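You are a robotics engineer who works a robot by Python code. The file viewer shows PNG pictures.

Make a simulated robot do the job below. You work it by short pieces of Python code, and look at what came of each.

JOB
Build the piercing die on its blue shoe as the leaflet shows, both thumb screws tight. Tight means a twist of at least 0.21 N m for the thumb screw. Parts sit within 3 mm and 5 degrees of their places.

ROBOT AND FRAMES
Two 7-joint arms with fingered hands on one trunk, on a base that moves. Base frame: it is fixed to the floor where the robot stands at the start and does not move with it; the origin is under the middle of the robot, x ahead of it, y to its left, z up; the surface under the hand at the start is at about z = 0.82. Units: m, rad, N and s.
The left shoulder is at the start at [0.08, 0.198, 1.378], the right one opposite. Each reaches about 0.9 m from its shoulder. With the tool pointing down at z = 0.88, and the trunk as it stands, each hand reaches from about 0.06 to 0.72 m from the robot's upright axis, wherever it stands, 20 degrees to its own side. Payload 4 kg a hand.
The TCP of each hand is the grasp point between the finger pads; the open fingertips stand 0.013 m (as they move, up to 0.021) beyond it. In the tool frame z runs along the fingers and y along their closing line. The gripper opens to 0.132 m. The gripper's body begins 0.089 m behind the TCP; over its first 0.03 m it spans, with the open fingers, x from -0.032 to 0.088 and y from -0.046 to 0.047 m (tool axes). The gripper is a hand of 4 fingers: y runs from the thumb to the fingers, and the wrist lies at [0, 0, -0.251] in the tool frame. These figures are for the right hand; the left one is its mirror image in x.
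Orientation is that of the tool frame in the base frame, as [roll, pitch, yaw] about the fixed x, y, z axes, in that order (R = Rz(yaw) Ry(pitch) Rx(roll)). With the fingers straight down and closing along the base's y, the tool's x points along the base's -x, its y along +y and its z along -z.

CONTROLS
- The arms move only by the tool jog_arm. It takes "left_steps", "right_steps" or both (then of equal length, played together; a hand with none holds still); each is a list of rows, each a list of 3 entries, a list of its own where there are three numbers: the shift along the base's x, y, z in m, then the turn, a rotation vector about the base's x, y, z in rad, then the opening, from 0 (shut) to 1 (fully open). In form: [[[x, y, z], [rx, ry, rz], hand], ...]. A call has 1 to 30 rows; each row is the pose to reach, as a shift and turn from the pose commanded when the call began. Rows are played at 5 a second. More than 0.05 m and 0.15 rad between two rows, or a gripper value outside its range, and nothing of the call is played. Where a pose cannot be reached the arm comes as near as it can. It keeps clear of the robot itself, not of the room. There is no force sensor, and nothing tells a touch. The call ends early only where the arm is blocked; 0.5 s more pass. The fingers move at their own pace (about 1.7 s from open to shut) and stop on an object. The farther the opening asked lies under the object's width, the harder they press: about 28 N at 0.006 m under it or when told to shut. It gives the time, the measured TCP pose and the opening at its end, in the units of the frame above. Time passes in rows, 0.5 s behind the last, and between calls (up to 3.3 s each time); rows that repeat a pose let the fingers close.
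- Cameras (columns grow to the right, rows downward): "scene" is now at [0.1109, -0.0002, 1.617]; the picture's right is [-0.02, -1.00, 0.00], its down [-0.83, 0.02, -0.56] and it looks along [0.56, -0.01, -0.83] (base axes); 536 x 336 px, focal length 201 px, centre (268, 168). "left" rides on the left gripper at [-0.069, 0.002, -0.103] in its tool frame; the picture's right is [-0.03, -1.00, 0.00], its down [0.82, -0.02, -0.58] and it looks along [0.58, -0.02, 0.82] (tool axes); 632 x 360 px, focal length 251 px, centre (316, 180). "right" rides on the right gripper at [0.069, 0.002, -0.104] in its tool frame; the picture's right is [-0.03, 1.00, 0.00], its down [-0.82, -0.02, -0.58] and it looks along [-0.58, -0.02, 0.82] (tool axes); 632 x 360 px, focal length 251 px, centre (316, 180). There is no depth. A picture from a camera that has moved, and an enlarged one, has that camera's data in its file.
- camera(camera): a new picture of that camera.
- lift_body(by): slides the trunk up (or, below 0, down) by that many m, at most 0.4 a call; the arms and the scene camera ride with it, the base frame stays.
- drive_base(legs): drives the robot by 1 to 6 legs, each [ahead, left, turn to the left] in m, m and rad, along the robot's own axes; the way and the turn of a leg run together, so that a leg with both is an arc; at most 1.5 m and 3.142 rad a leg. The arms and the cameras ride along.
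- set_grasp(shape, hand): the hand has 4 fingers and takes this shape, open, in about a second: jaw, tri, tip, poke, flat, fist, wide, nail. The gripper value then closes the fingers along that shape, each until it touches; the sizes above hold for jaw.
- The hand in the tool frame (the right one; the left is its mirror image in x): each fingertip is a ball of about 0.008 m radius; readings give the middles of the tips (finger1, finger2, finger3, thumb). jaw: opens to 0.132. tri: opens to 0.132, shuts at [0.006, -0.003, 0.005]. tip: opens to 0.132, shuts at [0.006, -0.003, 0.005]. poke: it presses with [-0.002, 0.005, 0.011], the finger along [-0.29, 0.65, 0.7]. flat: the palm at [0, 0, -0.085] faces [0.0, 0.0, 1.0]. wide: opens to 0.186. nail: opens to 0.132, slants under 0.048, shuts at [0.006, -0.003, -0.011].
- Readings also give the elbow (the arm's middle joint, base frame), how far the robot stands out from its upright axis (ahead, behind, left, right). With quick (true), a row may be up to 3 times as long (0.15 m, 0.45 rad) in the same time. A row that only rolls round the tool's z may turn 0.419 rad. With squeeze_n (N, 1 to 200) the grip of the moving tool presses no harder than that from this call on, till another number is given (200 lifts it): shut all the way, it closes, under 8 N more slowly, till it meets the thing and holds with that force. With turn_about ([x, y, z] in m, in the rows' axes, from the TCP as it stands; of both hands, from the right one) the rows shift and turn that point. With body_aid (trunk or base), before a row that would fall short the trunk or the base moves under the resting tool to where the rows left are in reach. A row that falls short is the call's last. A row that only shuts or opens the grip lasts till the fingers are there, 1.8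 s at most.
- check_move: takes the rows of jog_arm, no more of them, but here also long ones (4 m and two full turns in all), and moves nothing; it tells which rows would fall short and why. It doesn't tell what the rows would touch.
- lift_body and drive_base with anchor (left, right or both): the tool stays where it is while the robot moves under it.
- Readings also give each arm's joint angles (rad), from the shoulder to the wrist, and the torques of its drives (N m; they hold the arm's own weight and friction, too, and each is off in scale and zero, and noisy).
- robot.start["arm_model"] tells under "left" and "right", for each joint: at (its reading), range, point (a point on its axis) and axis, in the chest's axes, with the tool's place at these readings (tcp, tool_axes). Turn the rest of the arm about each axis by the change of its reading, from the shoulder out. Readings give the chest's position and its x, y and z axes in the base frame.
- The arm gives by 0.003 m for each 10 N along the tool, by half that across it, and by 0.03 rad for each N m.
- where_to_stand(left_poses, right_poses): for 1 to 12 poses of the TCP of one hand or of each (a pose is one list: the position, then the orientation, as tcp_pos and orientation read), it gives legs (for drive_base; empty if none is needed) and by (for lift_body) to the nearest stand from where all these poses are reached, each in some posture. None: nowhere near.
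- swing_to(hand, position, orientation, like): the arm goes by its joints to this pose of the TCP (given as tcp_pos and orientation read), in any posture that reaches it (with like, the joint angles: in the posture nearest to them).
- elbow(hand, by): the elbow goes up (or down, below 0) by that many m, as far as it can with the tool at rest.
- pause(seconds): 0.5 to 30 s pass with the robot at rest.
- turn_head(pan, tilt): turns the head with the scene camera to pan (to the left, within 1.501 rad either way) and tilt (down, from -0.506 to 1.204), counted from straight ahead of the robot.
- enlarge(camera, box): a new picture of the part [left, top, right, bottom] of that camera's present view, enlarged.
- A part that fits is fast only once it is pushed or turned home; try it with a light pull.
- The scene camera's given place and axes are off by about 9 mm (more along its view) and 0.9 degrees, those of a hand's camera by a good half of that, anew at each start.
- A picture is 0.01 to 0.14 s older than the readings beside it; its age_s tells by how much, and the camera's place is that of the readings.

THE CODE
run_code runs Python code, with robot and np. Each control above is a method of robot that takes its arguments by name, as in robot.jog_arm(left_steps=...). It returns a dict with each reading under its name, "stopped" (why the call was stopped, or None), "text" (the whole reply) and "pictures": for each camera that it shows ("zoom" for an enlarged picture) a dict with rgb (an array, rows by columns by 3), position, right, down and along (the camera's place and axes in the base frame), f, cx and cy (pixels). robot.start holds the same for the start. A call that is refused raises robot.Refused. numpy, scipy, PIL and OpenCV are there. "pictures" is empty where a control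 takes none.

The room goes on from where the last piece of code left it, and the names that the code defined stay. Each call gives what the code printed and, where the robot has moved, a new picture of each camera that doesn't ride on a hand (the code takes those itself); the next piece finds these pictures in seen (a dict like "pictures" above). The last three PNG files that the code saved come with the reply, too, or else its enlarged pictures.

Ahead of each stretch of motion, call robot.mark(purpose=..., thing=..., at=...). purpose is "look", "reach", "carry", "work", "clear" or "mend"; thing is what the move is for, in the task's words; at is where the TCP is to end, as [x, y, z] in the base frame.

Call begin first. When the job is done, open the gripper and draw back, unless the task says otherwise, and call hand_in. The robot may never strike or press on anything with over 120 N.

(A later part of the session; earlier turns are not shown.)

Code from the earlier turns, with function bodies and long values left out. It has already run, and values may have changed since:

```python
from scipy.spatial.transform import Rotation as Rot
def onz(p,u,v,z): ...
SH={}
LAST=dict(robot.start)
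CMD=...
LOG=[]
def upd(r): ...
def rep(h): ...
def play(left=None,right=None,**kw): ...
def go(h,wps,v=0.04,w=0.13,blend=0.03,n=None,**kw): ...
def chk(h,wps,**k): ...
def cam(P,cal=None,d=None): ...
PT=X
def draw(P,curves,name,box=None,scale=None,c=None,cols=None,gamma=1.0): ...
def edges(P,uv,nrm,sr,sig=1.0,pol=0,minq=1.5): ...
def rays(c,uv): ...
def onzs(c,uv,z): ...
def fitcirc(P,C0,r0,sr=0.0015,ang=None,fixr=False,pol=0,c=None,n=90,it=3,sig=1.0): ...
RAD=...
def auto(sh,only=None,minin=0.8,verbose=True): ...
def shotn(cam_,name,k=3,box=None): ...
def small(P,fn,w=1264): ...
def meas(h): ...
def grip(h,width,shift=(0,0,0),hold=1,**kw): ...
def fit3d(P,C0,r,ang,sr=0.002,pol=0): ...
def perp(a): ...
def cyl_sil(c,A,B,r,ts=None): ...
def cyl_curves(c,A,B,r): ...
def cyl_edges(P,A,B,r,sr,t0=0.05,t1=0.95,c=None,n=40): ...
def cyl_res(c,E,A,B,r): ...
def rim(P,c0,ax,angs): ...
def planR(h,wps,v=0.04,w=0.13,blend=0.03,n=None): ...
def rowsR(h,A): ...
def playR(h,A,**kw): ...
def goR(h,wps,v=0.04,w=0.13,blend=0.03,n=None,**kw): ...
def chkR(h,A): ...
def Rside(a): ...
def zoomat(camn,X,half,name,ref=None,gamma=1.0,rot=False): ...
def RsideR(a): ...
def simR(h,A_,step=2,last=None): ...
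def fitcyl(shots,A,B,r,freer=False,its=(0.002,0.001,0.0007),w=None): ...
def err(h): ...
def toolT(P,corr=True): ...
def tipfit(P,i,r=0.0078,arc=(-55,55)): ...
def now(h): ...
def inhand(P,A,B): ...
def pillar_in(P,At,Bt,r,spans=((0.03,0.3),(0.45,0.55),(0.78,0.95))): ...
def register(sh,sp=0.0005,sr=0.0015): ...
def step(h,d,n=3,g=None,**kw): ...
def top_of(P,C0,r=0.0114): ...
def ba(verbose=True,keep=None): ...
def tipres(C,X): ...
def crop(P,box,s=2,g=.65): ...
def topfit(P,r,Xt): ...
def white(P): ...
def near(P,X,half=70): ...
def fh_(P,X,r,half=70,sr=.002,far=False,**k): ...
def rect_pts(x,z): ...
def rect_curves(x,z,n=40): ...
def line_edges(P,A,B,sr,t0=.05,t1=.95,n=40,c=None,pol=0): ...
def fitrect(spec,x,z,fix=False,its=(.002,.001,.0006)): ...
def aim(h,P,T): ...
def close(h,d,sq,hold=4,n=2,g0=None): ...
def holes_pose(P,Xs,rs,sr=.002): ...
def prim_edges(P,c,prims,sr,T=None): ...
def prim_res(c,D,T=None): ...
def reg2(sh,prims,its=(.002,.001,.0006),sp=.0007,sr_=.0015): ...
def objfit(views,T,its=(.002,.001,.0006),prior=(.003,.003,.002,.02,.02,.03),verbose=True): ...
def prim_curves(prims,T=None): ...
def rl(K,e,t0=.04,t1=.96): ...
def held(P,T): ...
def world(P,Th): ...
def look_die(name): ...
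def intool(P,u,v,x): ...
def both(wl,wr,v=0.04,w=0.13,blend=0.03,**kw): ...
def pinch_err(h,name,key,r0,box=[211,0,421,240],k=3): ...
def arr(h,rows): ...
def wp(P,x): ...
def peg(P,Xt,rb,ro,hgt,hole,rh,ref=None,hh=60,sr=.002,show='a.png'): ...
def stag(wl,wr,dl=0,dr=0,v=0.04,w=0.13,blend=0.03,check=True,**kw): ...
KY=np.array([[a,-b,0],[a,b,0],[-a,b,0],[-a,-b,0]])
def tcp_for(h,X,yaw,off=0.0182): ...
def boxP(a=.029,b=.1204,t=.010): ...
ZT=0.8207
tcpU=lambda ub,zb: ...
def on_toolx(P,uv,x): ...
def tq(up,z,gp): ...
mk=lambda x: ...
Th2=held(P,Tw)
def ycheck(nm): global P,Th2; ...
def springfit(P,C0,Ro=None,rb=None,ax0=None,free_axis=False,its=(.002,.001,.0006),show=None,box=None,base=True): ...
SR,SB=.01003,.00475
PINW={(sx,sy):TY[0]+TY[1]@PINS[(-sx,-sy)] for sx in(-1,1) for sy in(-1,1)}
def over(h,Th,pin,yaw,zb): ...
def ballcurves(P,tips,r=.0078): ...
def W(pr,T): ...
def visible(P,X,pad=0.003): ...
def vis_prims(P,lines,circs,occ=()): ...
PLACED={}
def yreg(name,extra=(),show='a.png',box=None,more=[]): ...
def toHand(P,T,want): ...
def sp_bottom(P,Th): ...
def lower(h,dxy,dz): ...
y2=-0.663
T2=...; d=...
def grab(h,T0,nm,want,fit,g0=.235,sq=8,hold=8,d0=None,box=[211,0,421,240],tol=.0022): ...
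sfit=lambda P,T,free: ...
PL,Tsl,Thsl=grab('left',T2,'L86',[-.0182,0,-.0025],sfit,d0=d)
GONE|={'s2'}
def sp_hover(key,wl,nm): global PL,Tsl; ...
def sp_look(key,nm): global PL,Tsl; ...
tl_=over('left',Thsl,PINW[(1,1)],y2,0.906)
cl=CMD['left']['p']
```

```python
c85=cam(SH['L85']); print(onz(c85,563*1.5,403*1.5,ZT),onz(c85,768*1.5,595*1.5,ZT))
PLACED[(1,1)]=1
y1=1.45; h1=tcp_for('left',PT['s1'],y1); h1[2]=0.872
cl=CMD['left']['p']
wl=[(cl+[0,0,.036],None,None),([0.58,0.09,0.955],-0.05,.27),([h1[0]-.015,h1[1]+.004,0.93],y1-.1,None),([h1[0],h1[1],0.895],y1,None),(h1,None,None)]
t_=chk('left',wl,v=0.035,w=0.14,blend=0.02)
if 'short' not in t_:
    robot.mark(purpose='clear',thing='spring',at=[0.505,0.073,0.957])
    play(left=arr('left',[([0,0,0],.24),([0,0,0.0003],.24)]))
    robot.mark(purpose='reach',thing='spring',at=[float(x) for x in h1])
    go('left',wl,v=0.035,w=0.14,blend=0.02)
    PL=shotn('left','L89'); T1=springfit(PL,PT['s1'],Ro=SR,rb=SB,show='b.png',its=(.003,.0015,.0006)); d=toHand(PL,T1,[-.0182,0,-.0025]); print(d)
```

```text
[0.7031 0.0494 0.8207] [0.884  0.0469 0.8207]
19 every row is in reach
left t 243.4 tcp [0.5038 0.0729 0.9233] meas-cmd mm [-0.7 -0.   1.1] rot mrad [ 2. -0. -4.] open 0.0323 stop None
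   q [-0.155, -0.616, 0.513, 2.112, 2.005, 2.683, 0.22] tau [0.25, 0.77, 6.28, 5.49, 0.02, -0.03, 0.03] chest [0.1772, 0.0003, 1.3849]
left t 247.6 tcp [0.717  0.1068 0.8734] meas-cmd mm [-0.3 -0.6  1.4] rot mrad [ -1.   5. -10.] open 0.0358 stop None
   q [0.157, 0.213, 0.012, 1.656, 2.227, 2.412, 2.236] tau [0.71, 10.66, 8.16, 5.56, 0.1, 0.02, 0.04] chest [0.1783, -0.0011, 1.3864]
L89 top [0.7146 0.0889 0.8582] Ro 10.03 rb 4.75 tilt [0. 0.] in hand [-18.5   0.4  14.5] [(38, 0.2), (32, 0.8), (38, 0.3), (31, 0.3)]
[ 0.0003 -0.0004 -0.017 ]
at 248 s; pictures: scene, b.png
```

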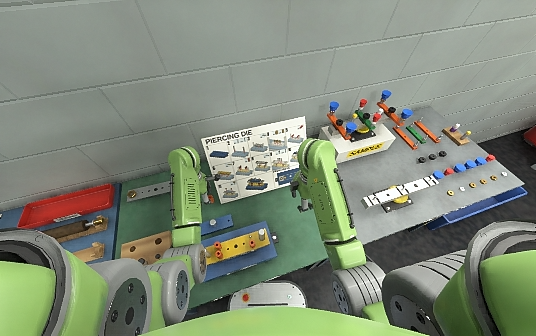

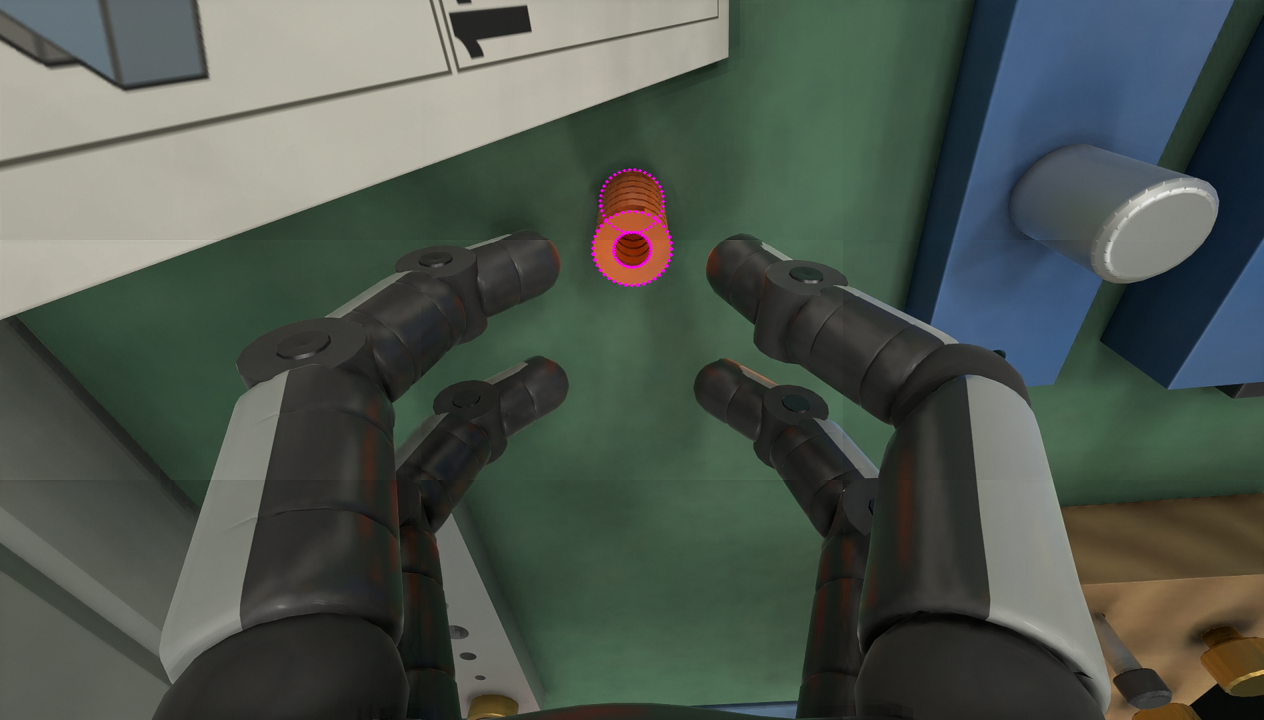

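```python
PL,Tsl,Thsl=grab('left',T1,'L90',[-.0182,0,-.0025],sfit,d0=d)
```

```text
left t 248.7 tcp [0.7175 0.107  0.8536] meas-cmd mm [-0.1 -0.1 -1.4] rot mrad [ -1.   5. -10.] open 0.0358 stop None
   q [0.155, 0.218, -0.019, 1.627, 2.299, 2.307, 2.309] tau [-0.03, 10.09, 8.47, 6.02, 0.1, -0.06, 0.07] chest [0.1786, -0.001, 1.3864]
L90a top [0.7147 0.0895 0.8575] Ro 10.03 rb 4.75 tilt [0. 0.] in hand [-17.7   0.4  -4.3] [(40, 0.2), (31, 0.9), (37, 0.3), (37, 0.3)]
rest [0.4 0.5 1.8]
left t 251.2 tcp [0.7175 0.1079 0.8555] meas-cmd mm [-0.4  0.4 -1.1] rot mrad [ -2.   3. -10.] open 0.0077 stop None
   q [0.157, 0.22, -0.016, 1.627, 2.295, 2.313, 2.302] tau [0.18, 10.83, 8.51, 6.02, 0.08, 0.01, 0.04] chest [0.1785, -0.0011, 1.3864]
   tips [[-0.0178, 0.0149, 0.0053], [0.0178, 0.006, 0.0044], [0.018, -0.0049, 0.0054], [-0.0182, -0.015, 0.0057]]
L90b top [0.7153 0.0891 0.8591] Ro 10.03 rb 4.75 tilt [ 0.007 -0.002] in hand [-18.7  -0.   -3.3] [(37, 0.2), (35, 1.2), (31, 0.6), (37, 0.2)]
at 251 s; pictures: scene, b.png
```

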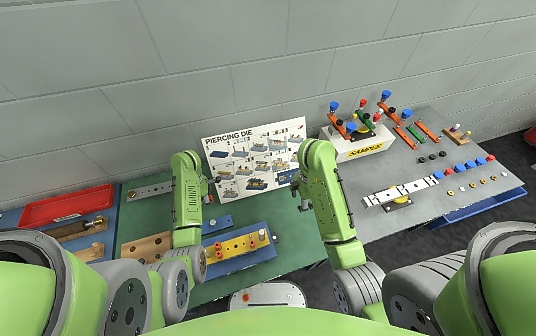

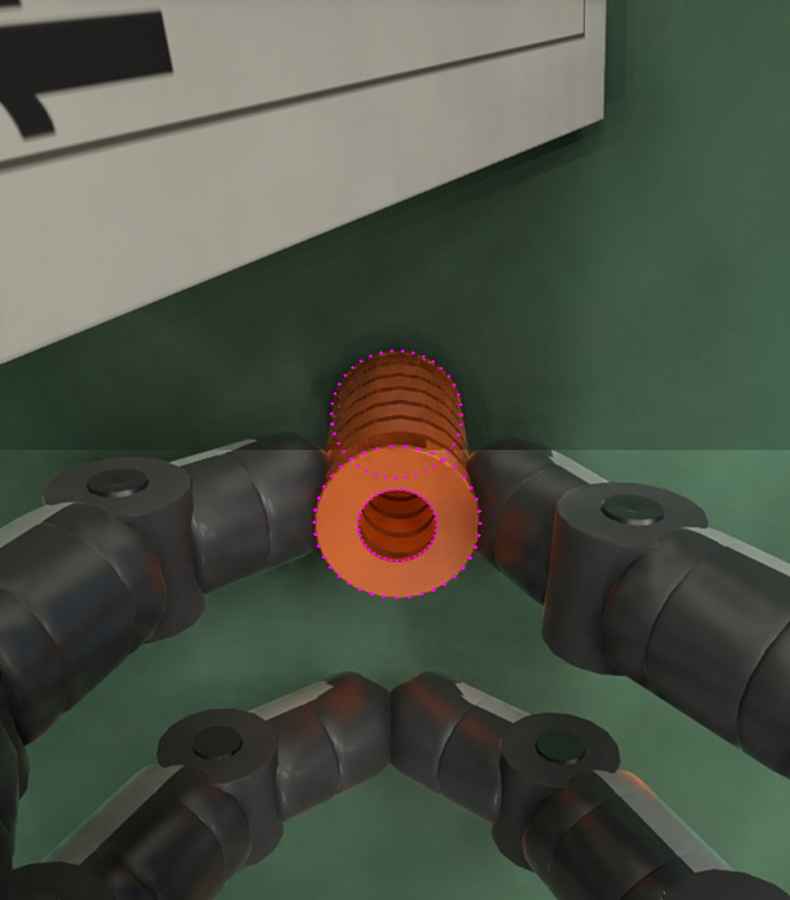

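```python
GONE|={'s1'}
y1p=0.663
tl_=over('left',Thsl,PINW[(1,-1)],y1p,0.906); print(tl_)
robot.mark(purpose='carry',thing='spring',at=[float(x) for x in tl_])
cl=CMD['left']['p']
e=sp_hover((1,-1),[(cl+[-0.004,0,.07],None,None),([0.60,0.03,0.953],1.0,None),([tl_[0]+.01,tl_[1]+.003,0.953],y1p,None),(tl_,None,None)],'L91')
```

```text
[ 0.5049 -0.0197  0.9407]
13 every row is in reach
left t 254.4 tcp [ 0.5047 -0.0208  0.9407] meas-cmd mm [-0.2 -1.1 -0. ] rot mrad [ 2.  4. -2.] open 0.0077 stop None
   q [-0.468, -0.538, 0.73, 1.861, 1.874, 2.833, 1.728] tau [0.66, 2.98, 8.4, 5.45, 0.11, 0.11, 0.0] chest [0.1791, -0.0003, 1.3849]
reg2 L91 [ 0.3  0.6  1.1 -0.  -0.2  0.3] 0 [(30, 0.0), (35, -0.3)]
L91 top [ 0.4908 -0.0315  0.9436] Ro 10.03 rb 4.75 tilt [ 0.003 -0.007] in hand [-18.5   0.   -2.7] [(37, 0.3), (31, 0.9), (37, 0.7), (34, 0.7)]
bottom-pin [ 0.4 -0.4  7.2] [ 0.6 -0.3  6.6]
at 254 s; pictures: scene, a.png, b.png
```

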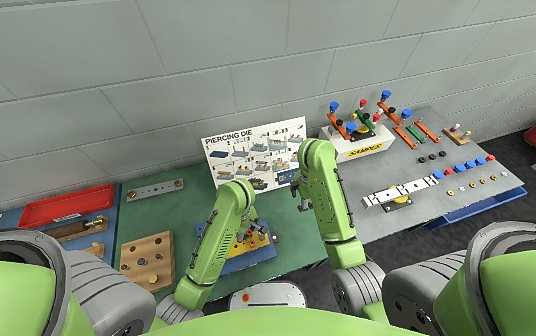

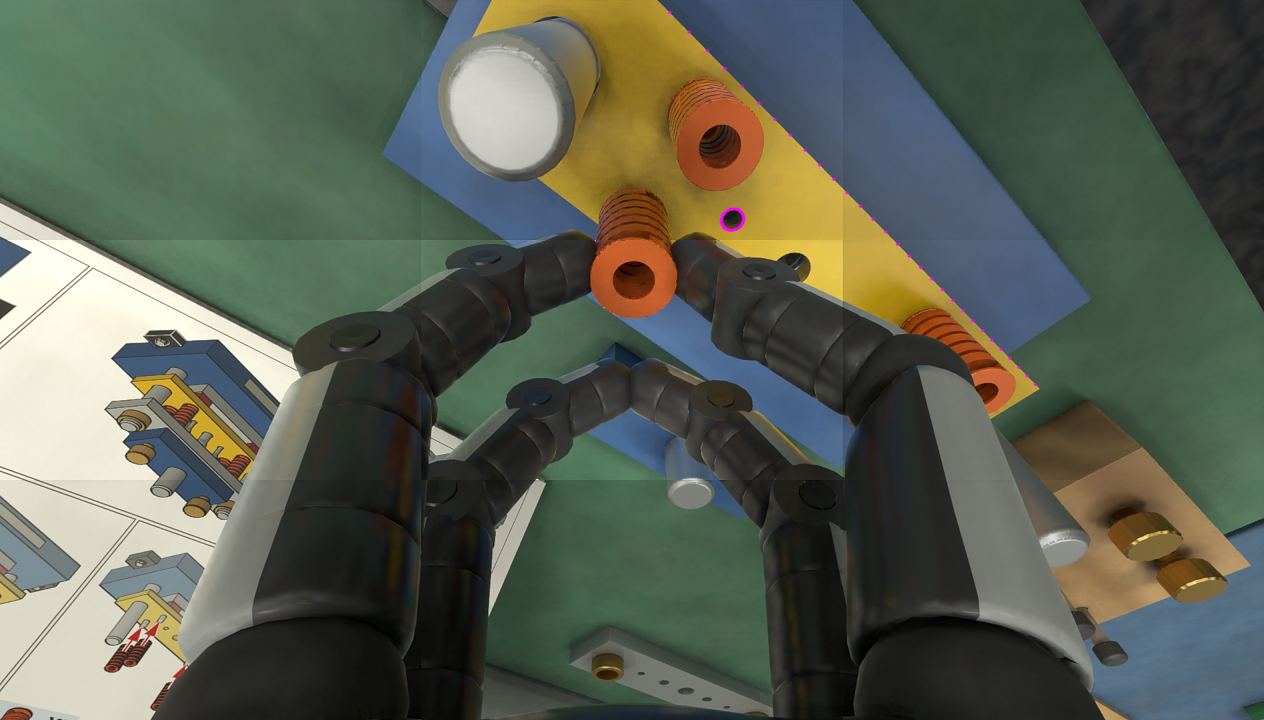

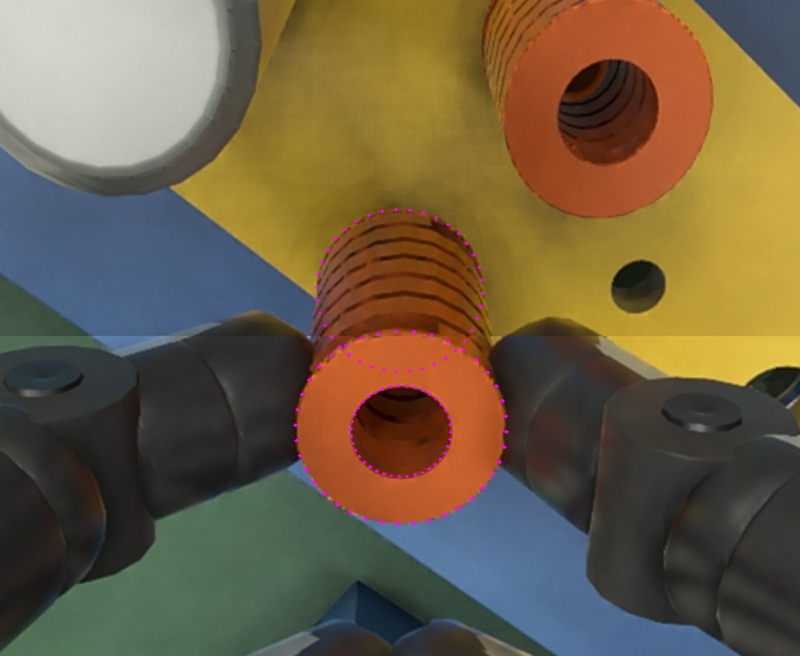

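```python
lower('left',[-0.0003,0.0003],0.0189)
e=sp_look((1,-1),'L92')
S=zoomat('scene',np.array([0.843,0.3194,0.835]),28,'c.png'); S['name']='S92'; SH['S92']=S
print([PT[k] for k in('hc','h1','h2','h3','h4')],[RAD.get(k) for k in('hc','h1','h2','h3','h4')])
```

```text
left t 256.1 tcp [ 0.5045 -0.0192  0.9219] meas-cmd mm [-0.1  0.2  0.1] rot mrad [ 0.  5. -2.] open 0.0077 stop None
   q [-0.466, -0.485, 0.599, 1.897, 1.997, 2.697, 1.848] tau [0.45, 3.51, 7.84, 5.75, 0.06, -0.01, 0.05] chest [0.1782, -0.0007, 1.388]
reg2 L92 [ 0.2 -0.2 -0.1  0.1  1.  -1.2] 0 [(30, 0.0)]
L92 top [ 0.4905 -0.0307  0.9238] Ro 10.03 rb 4.75 tilt [ 0.005 -0.004] in hand [-18.5  -0.   -2.6] [(39, 0.2), (31, 0.8), (37, 0.7), (27, 1.3)]
bottom-pin [  0.1   0.4 -12.5] [  0.2   0.5 -13.2]
[array([0.8432, 0.3194, 0.8348]), array([0.8449, 0.3773, 0.8348]), array([0.8441, 0.3483, 0.8348]), array([0.8423, 0.2904, 0.8348]), array([0.8415, 0.2615, 0.8348])] [0.008, 0.0033, 0.005, 0.005, 0.0033]
at 256 s; pictures: scene, a.png, b.png, c.png
```

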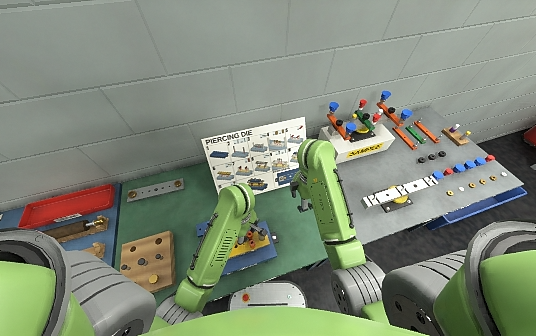

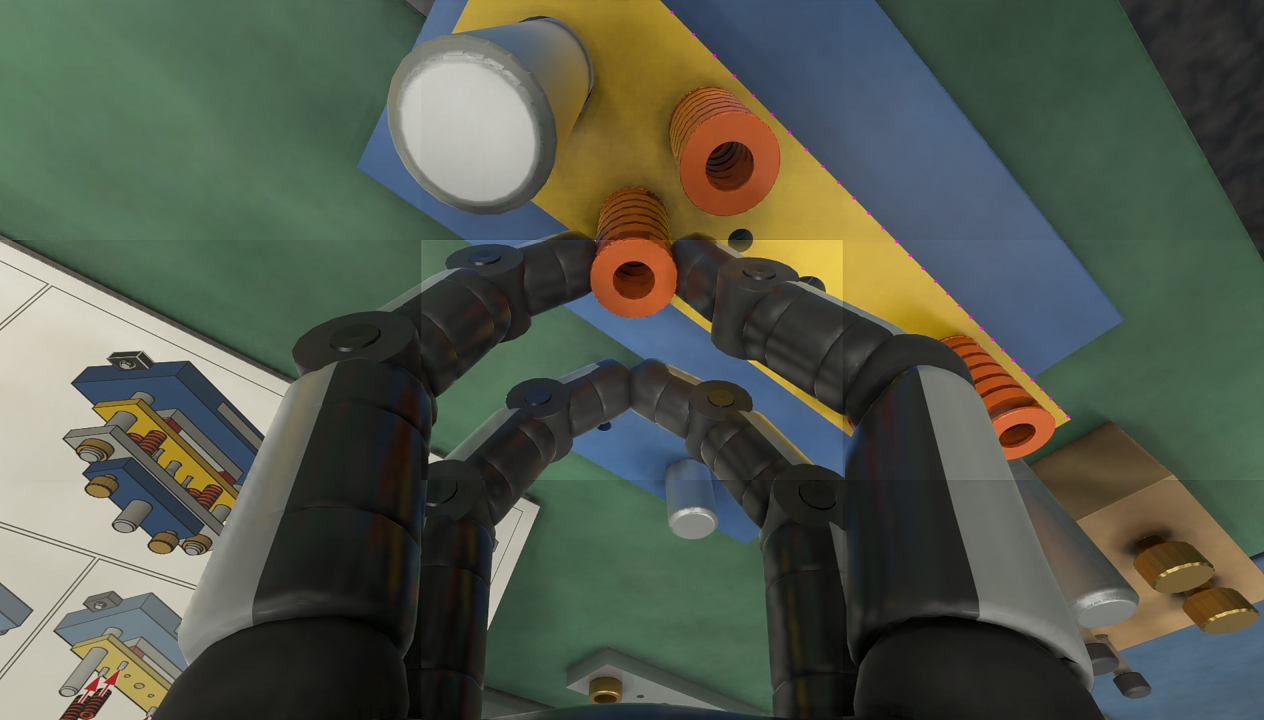

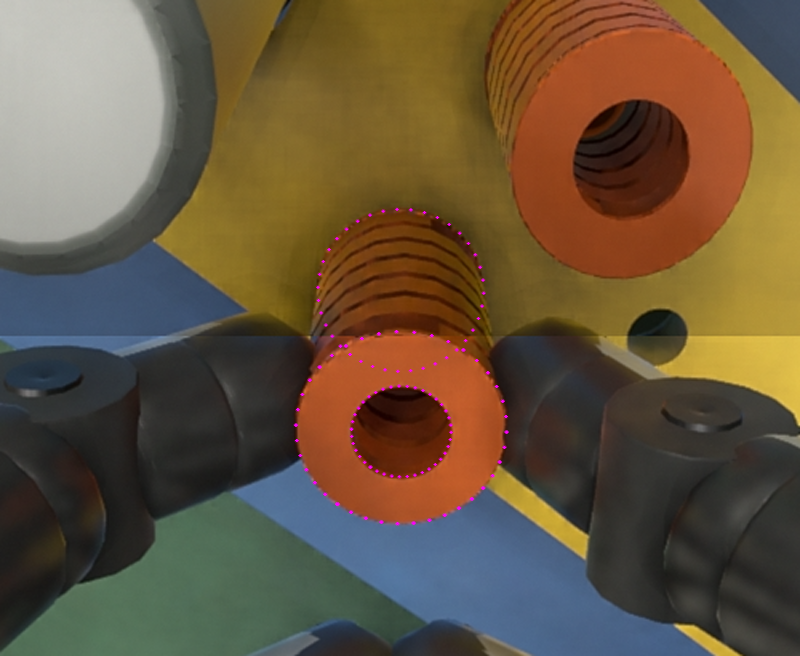

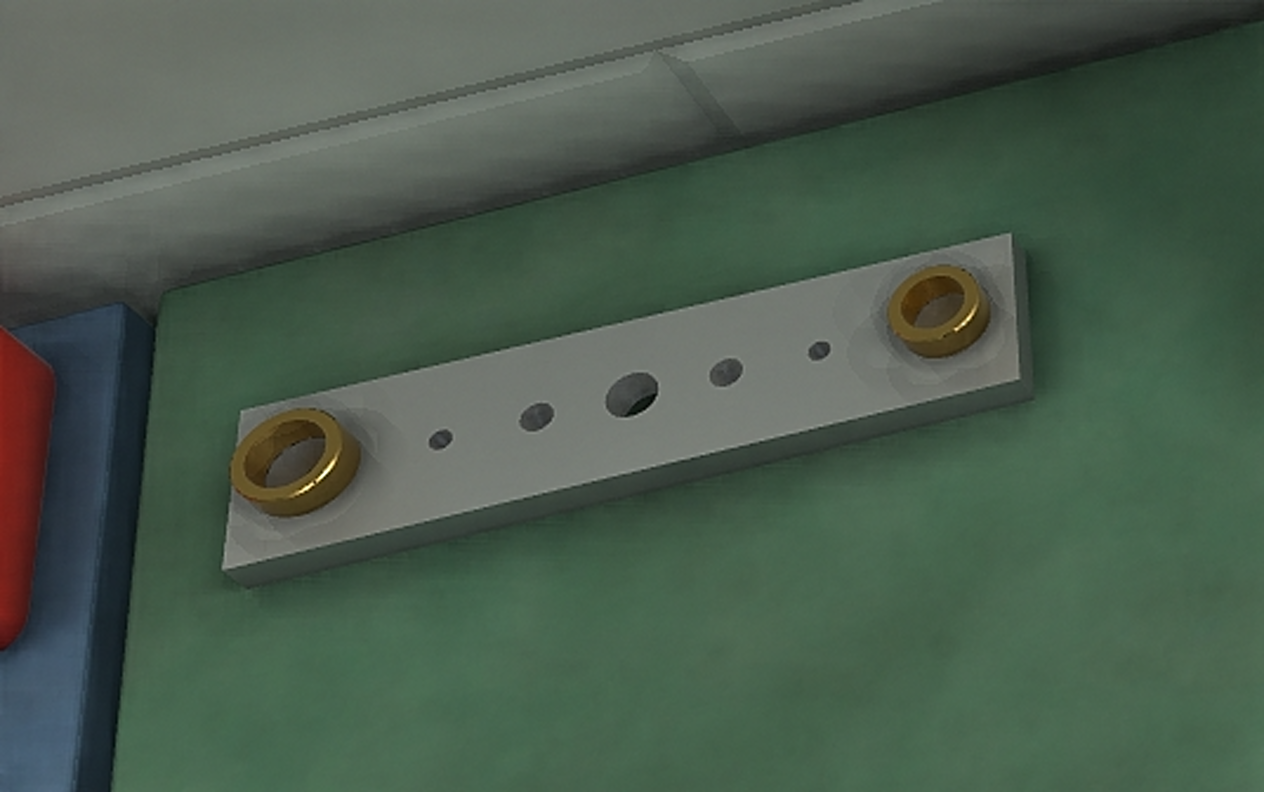

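```python
PLACED[(1,-1)]=1
yh=np.pi/2-0.0294; hc=PT['hc']
cl=CMD['left']['p']
w1=[(cl+[0,0,.036],None,None),([0.58,0.01,0.957],0.8,.4),([hc[0]-.03,hc[1]-.03,0.93],yh,.56),([hc[0],hc[1],0.885],yh,None),([hc[0],hc[1],0.862],yh,None)]
w2=[([hc[0],hc[1],0.835],None,None),([hc[0]-.01,hc[1],0.90],None,None),([0.72,0.24,0.96],0.6,None),([0.60,0.12,0.99],-0.6,None),([0.49,0.035,0.99],-np.pi/2+.1,None),([0.4752,0.0265,0.978],-np.pi/2,None),([0.4752,0.0265,0.938],None,None)]
print(chk('left',w1,v=.04)); print(chk('left',w1+w2,v=.04))
print({k:v['range'] if isinstance(v,dict) and 'range' in v else None for k,v in robot.start['arm_model']['left'].items()} if isinstance(robot.start['arm_model']['left'],dict) else robot.start['arm_model']['left'])
```

```text
16 every row is in reach
every row is in reach
left fingertips at the last pose, as now bent (base frame): [[0.858, 0.302, 0.857], [0.85, 0.338, 0.858], [0.839, 0.338, 0.858], [0.828, 0.303, 0.856]]
30 left hand would fall short: row 23, 24, 25, 26, 27, 28, 29, 30 (row 23: the arm would meet the robot's body; short by 0.01 m and 0.07 rad; another posture of the arm reaches the last pose; with body_aid the robot looks for a place from which the rows are in reach)
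left hand would fall short: row 23, 24, 25, 26, 27, 28, 29, 30 (row 23: the arm would meet the robot's body; short by 0.01 m and 0.07 rad; another posture of the arm reaches the last pose; with body_aid the robot looks for a place from which the rows are in reach)
left fingertips at the last pose, as now bent (base frame): [[0.46, 0.045, 0.933], [0.469, 0.009, 0.934], [0.48, 0.009, 0.934], [0.49, 0.045, 0.932]]
{'at': None, 'range': None, 'point': None, 'axis': None, 'slides': None, 'tcp': None, 'tool_axes': None}
at 256 s; pictures: scene
```

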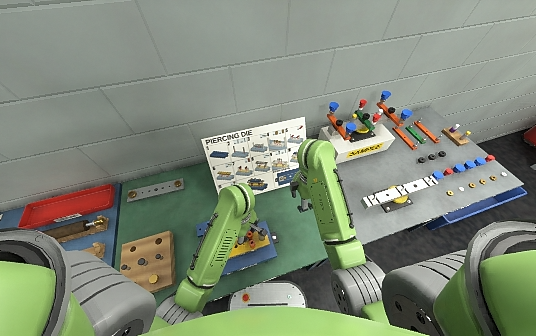

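```python
print(LAST['trunk travel left (down, up)'], robot.start['arm_model']['left']['range'])
for dz in(0.03,0.045,0.06,0.08):
    sh=lambda w:[(np.array(p)-[0,0,dz],y,g) for p,y,g in w]
    print(dz); t=chk('left',w1[:2]+sh(w1[2:])+sh(w2),v=.04)
    t=chk('left',w1+w2[:2]+[([0.76,0.27,0.90],1.0,None)]+sh(w2[3:]),v=.04)
```

```text
[-0.795, 0.045] [[-1.8675, 1.8675], [-1.15192, 2.16421], [-0.45379, 1.65806], [0.03491, 2.56563], [-2.86234, 2.86234], [-2.86234, 2.86234], [-3.00197, 3.00197]]
0.03
30 every row is in reach
30 every row is in reach
0.045
30 every row is in reach
30 every row is in reach
0.06
30 every row is in reach
30 every row is in reach
0.08
30 every row is in reach
30 every row is in reach
at 256 s; pictures: scene
```

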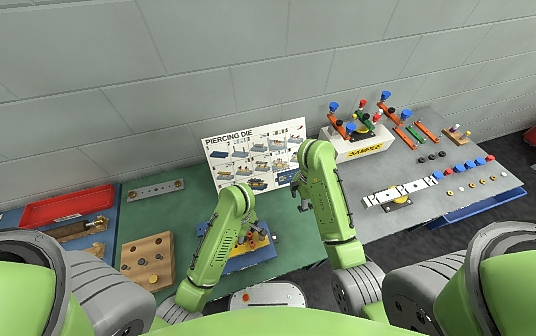

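```python
robot.mark(purpose='clear',thing='spring',at=[0.5046,-0.0194,0.962])
play(left=arr('left',[([0,0,0],.24),([0,0,0.0003],.24)]))
z0=LAST['chest position'][2]; r=robot.lift_body(by=0.04); upd(r); dz=LAST['chest position'][2]-z0; print(dz,LAST['left_tcp_pos'],LAST['right_tcp_pos'],LAST['trunk travel left (down, up)'])
for h in CMD: CMD[h]['p']=CMD[h]['p']+[0,0,0.04]
rep('left')
w1=[([0.58,0.02,0.962],0.8,.4),([hc[0]-.03,hc[1]-.03,0.93],yh,.56),([hc[0],hc[1],0.885],yh,None),([hc[0],hc[1],0.855],yh,None)]
t_=chk('left',w1,v=.04)
if 'short' not in t_:
    robot.mark(purpose='reach',thing='punch holder',at=[float(hc[0]),float(hc[1]),0.835])
    go('left',w1,v=.04)
    PL=shotn('left','L93'); small(PL,'a.png'); S=zoomat('scene',np.array([0.4756,0.0262,0.89]),32,'c.png'); S['name']='S93'; SH['S93']=S
```

```text
left t 257.7 tcp [ 0.5045 -0.0191  0.9222] meas-cmd mm [-0.1  0.3  0.1] rot mrad [ 0.  5. -2.] open 0.0315 stop None
   q [-0.464, -0.485, 0.6, 1.897, 1.997, 2.698, 1.848] tau [0.13, 3.31, 7.65, 5.62, 0.06, 0.02, 0.03] chest [0.1782, -0.0006, 1.388]
0.035800000000000054 [0.5046, -0.0204, 0.9628] [0.5292, -0.2389, 1.0304] [-0.835, 0.005]
left t 258.8 tcp [ 0.5046 -0.0204  0.9628] meas-cmd mm [ 0.  -1.   0.7] rot mrad [ 1.  3. -2.] open 0.0318 stop None
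   q [-0.466, -0.538, 0.695, 1.845, 2.018, 2.674, 1.869] tau [0.06, 2.76, 8.05, 5.27, -0.04, 0.09, 0.0] chest [0.1792, -0.0001, 1.4238]
15 every row is in reach
left t 262.9 tcp [0.8438 0.3186 0.855 ] meas-cmd mm [ 0.6 -0.8  0. ] rot mrad [ 2.  1. -4.] open 0.0726 stop None
   q [0.578, 0.833, -0.08, 0.578, 2.672, 1.587, 2.358] tau [0.13, 18.6, 10.84, 5.67, 0.05, -0.08, 0.04] chest [0.1787, 0.0002, 1.4276]
at 263 s; pictures: scene, a.png, c.png
```

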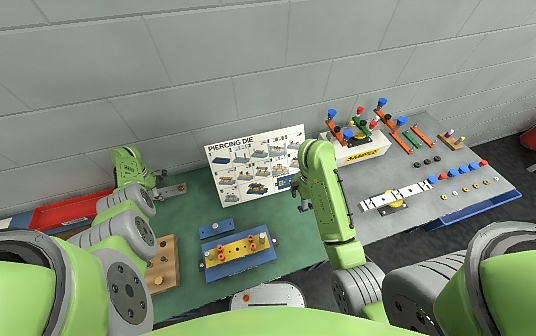

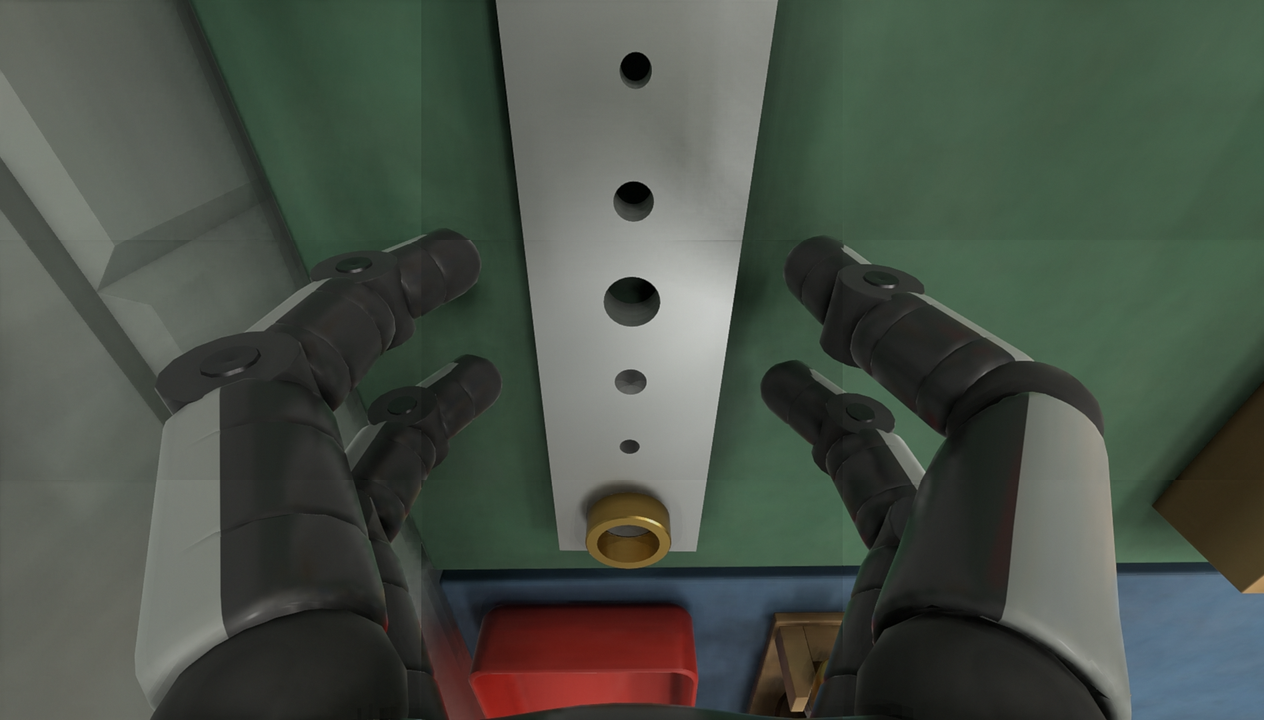

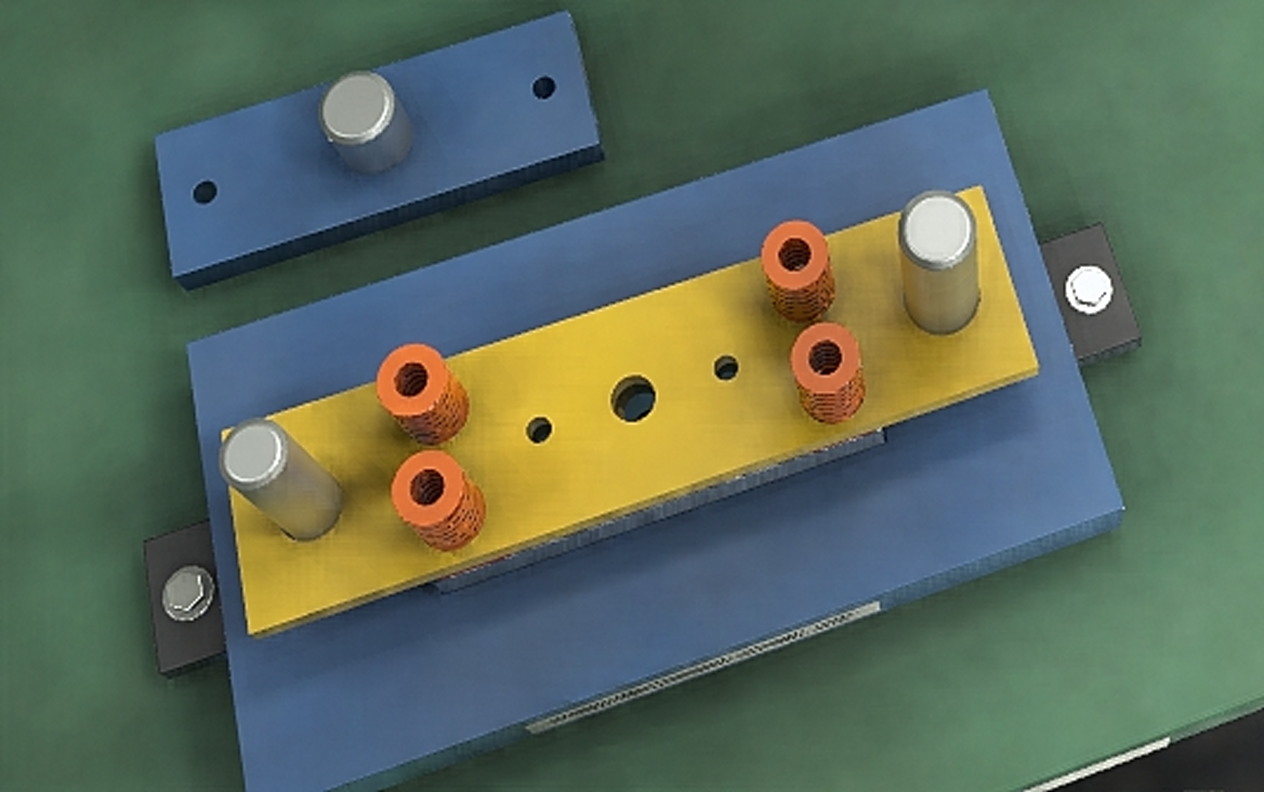

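```python
print([(e['time'],e.get('left_shape'),e.get('right_shape')) for i,e in enumerate(LOG) if i==0 or (e.get('left_shape'),e.get('right_shape'))!=(LOG[i-1].get('left_shape'),LOG[i-1].get('right_shape'))])
HPR=[('l',KY[0],KY[1],.22,.95),('l',KY[2],KY[3],.05,.78),('l',KY[1],KY[2],.03,.17),('l',KY[1],KY[2],.83,.97),('c',[0,0,0],.008),('c',[0,.029,0],.005),('c',[0,-.029,0],.005),('c',[0,.058,0],.0033),('c',[0,-.058,0],.0033)]
Th0=(hc.copy(),Rot.from_rotvec([0,0,-0.0294]).as_matrix())
TH=objfit([(PL,HPR)],Th0,its=(.002,.001,.0006),prior=(.003,.003,.002,.003,.003,.03)); print(held(PL,TH))
for r0,k in((.008,0),(.005,.029),(.005,-.029),(.0033,.058),(.0033,-.058)):
    f=fitcirc(PL,TH[0]+TH[1]@[0,k,0],r0,.001); print(k,np.round(TH[1].T@(f['C']-TH[0])*1e3,1),round(f['r']*2e3,1),round(f['inl'],2))
draw(PL,prim_curves(HPR+[('c',[0,.098,.010],.0116),('c',[0,.098,.010],.0155)],TH),'a.png',box=[600,0,1300,900]);
c=cam(PL); print(onz(c,440*1.5,570*1.5,ZT),onz(c,190*1.5,5*1.5,ZT))
```

```text
[(0.9, 'tri', 'jaw')]
obj [0.8426 0.32   0.8331] rot mrad [ -4.9  -1.7 -31.2] [(30, -0.1), (30, -0.2), (30, 0.0), (30, 0.1), (39, -0.2), (40, -0.4), (39, -0.5), (36, -0.6), (33, -0.8)]
(array([-0.0001,  0.0002,  0.02  ]), array([[ 0.0018,  1.    ,  0.0037],
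       [ 1.    , -0.0018, -0.0032],
       [-0.0031,  0.0037, -1.    ]]))
0 [ 0. -0. -0.] 16.1 0.97
0.029 [ 0. 29. -0.] 10.2 1.0
-0.029 [  0. -29.   0.] 10.1 0.99
0.058 [-0. 58. -0.] 6.9 1.0
-0.058 [  0.  -57.9   0. ] 7.0 0.93
[0.938  0.4719 0.8207] [0.9416 0.2487 0.8207]
at 263 s; pictures: a.png
```

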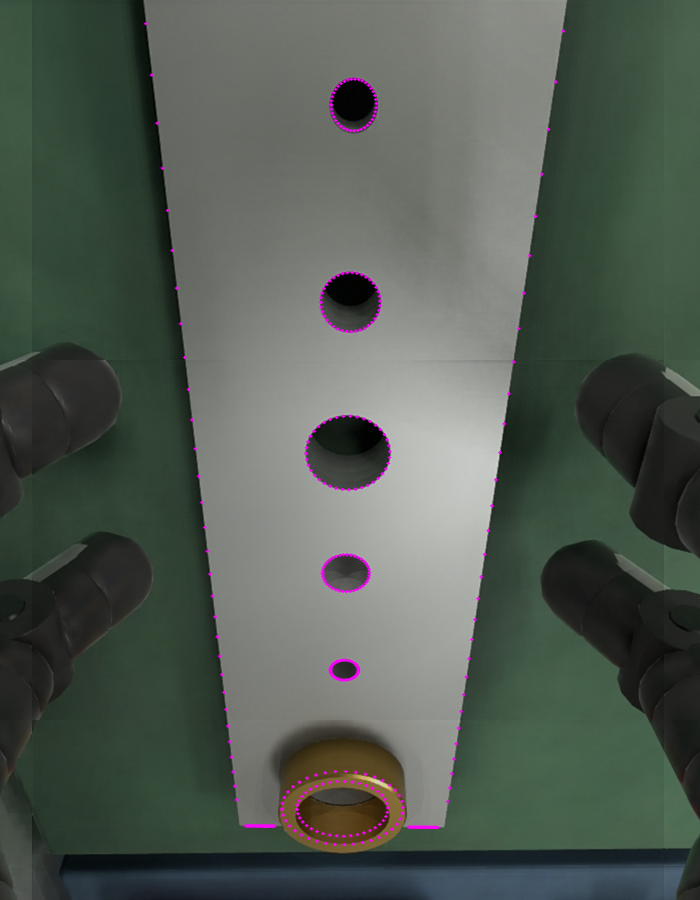

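```python
HPR=HPR[:4]+[('c',[0,0,0],.00805),('c',[0,.029,0],.0051),('c',[0,-.029,0],.0051),('c',[0,.058,0],.0035),('c',[0,-.058,0],.0035)]
play(left=arr('left',[([0,0,-.005],.55),([0,0,-.013],.52),([0,0,-.019],.52),([0,0,-.0215],.52),([0,0,-.0222],.52)]))
PL=shotn('left','L94'); TH=objfit([(PL,HPR)],TH,its=(.003,.001,.0006),prior=(.003,.003,.003,.005,.005,.03)); print(held(PL,TH)[0],LAST['left_fingertips']); small(PL,'a.png')
```

```text
left t 264.1 tcp [0.8426 0.3199 0.835 ] meas-cmd mm [-0.6  0.5  2.2] rot mrad [ 2. -1. -4.] open 0.0684 stop None
   q [0.579, 1.002, -0.195, 0.346, 2.758, 1.356, 2.443] tau [-0.38, 17.63, 9.79, 4.45, 0.05, 0.19, 0.04] chest [0.1789, 0.001, 1.4255]
obj [0.8435 0.3193 0.8347] rot mrad [ -1.5  -0.5 -30.5] [(29, -0.2), (27, -0.3), (30, 0.0), (29, -0.0), (37, -0.1), (40, -0.0), (38, -0.1), (40, 0.1), (38, -0.2)]
[ 0.     0.001 -0.   ] [[-0.0184, 0.0415, 0.0055], [0.0174, 0.0424, 0.0047], [0.0181, -0.0416, 0.0047], [-0.0181, -0.0414, 0.0044]]
at 264 s; pictures: scene, a.png
```

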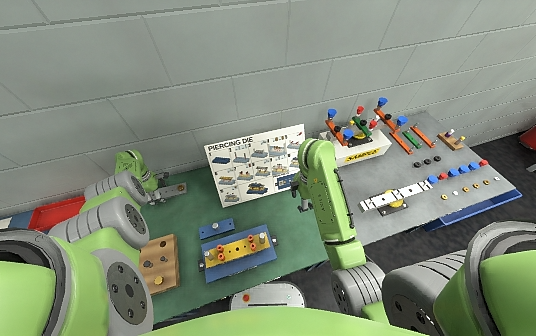

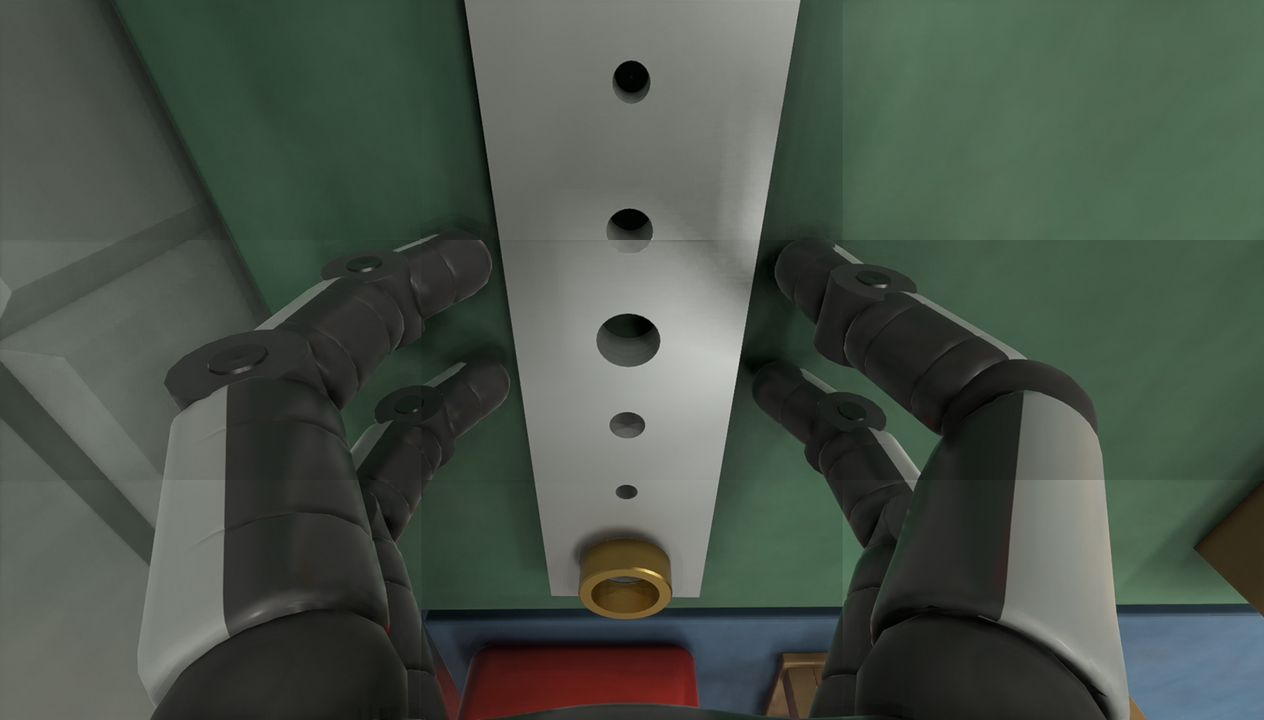

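```python
play(left=arr('left',[([-.0004,0,0],0)]*5),squeeze_n=200); print(LAST['left_fingertips'])
PL=shotn('left','L95'); TH=objfit([(PL,HPR)],TH,its=(.003,.001,.0006),prior=(.003,.003,.003,.005,.005,.03)); Thh=held(PL,TH); print(Thh[0])
def hcheck(nm,show='a.png'):
    global PL,Th2
    PL=shotn('left',nm); Tw=objfit([(PL,HPR)],world(PL,Thh),its=(.003,.001,.0006),prior=(.003,.003,.003,.03,.03,.03)); Th2=held(PL,Tw); print('in hand',np.round(Th2[0]*1e3,1),np.round(Rot.from_matrix(Th2[1]@Thh[1].T).as_rotvec()*1e3,1),LAST['left_fingertips'])
    if show: draw(PL,prim_curves(HPR,Tw),show)
    return Tw
if Thh[0][2]<0.001 and np.all(np.abs(np.array(LAST['left_fingertips'])[:,1])<0.0355):
    robot.mark(purpose='carry',thing='punch holder',at=[0.4752,0.0265,0.978])
    GONE|={'hc','h1','h2','h3','h4'}
    step('left',[-0.004,-0.001,0.022],6); Tw=hcheck('L96')
```

```text
left t 266.1 tcp [0.8421 0.3195 0.8345] meas-cmd mm [-0.7  0.1  1.7] rot mrad [-0. -2. -5.] open 0.051 stop None
   q [0.579, 0.963, -0.182, 0.398, 2.745, 1.393, 2.429] tau [0.4, 16.99, 9.22, 4.2, -0.04, 0.06, 0.05] chest [0.1787, 0.0008, 1.4252]
[[-0.0181, 0.0351, 0.0051], [0.0179, 0.0346, 0.0051], [0.0177, -0.0322, 0.0052], [-0.0183, -0.0327, 0.0056]]
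obj [0.8437 0.3195 0.8351] rot mrad [ -1.4  -0.3 -30. ] [(27, -0.2), (25, -0.3), (30, 0.0), (30, 0.0), (36, -0.1), (40, -0.0), (37, -0.1), (40, 0.1), (40, -0.2)]
[ 0.0005  0.0016 -0.0006]
left t 267.8 tcp [0.8389 0.3182 0.8544] meas-cmd mm [ 0.1 -0.2 -0.4] rot mrad [ 0.  5. -2.] open 0.051 stop None
   q [0.579, 0.744, -0.024, 0.67, 2.639, 1.663, 2.323] tau [-0.02, 25.83, 16.22, 9.31, 0.03, 0.11, 0.06] chest [0.183, 0.002, 1.4251]
obj [0.8396 0.3191 0.8541] rot mrad [ -1.1   6.4 -30.3] [(28, -0.2), (26, -0.3), (30, 0.0), (30, -0.0), (38, -0.2), (39, -0.0), (38, -0.1), (40, 0.1), (30, -0.2)]
in hand [ 0.5  1.6 -0. ] [ 0.   0.8 -0.2] [[-0.0181, 0.0351, 0.0051], [0.0179, 0.0346, 0.0051], [0.0177, -0.0322, 0.0052], [-0.0183, -0.0327, 0.0056]]
at 268 s; pictures: scene, a.png
```

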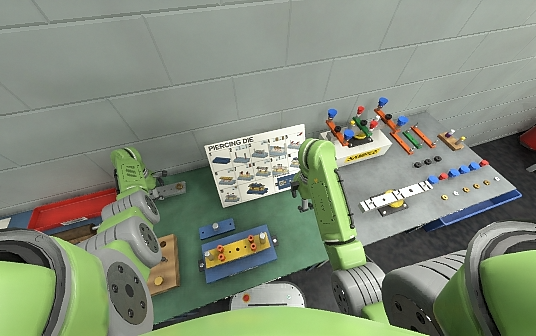

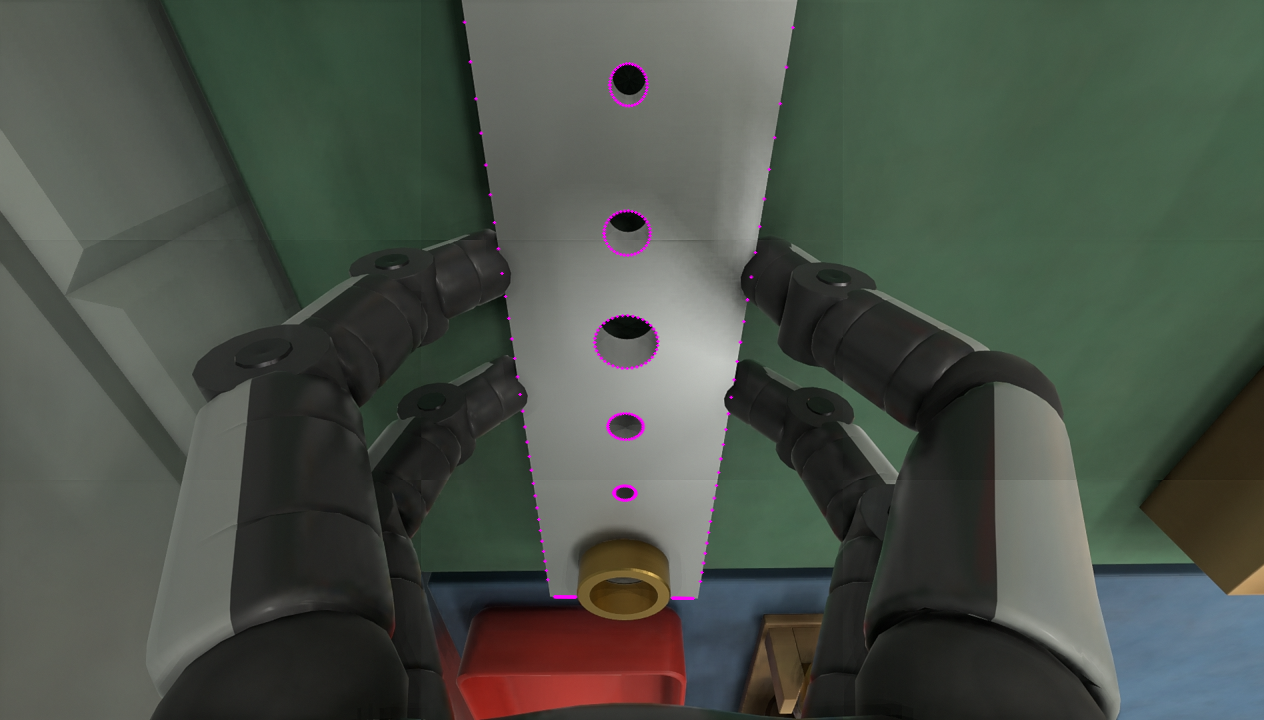

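```python
Thh=Th2; c=CMD['left']
wl=[([0.805,0.29,0.878],c['yaw']-0.35,None),([0.755,0.235,0.893],-0.2,None),([0.68,0.15,0.93],-np.pi/2,None)]
t_=chk('left',wl,v=0.02,w=0.125,blend=0.02)
if 'short' not in t_:
    go('left',wl,v=0.02,w=0.125,blend=0.02); Tw=hcheck('L97')
```

```text
27 every row is in reach
left t 273.6 tcp [0.6806 0.1503 0.9302] meas-cmd mm [0.6 0.3 0.2] rot mrad [-3.  2. -4.] open 0.051 stop None
   q [0.257, -0.298, 0.808, 1.335, 2.279, 2.335, -0.827] tau [0.72, 13.45, 15.2, 9.78, 0.05, 0.04, 0.09] chest [0.1808, 0.0006, 1.4253]
obj [0.6784 0.1486 0.9303] rot mrad [   2.3   -1.3 3138.4] [(27, -0.3), (28, -0.1), (30, 0.0), (23, 0.1), (37, -0.1), (37, 0.3), (39, -0.1), (38, 0.3), (37, -0.3)]
in hand [0.5 1.5 0.5] [-0.2 -3.  -0.5] [[-0.0181, 0.0351, 0.0051], [0.0179, 0.0346, 0.0051], [0.0177, -0.0322, 0.0052], [-0.0183, -0.0327, 0.0056]]
at 274 s; pictures: scene, a.png
```

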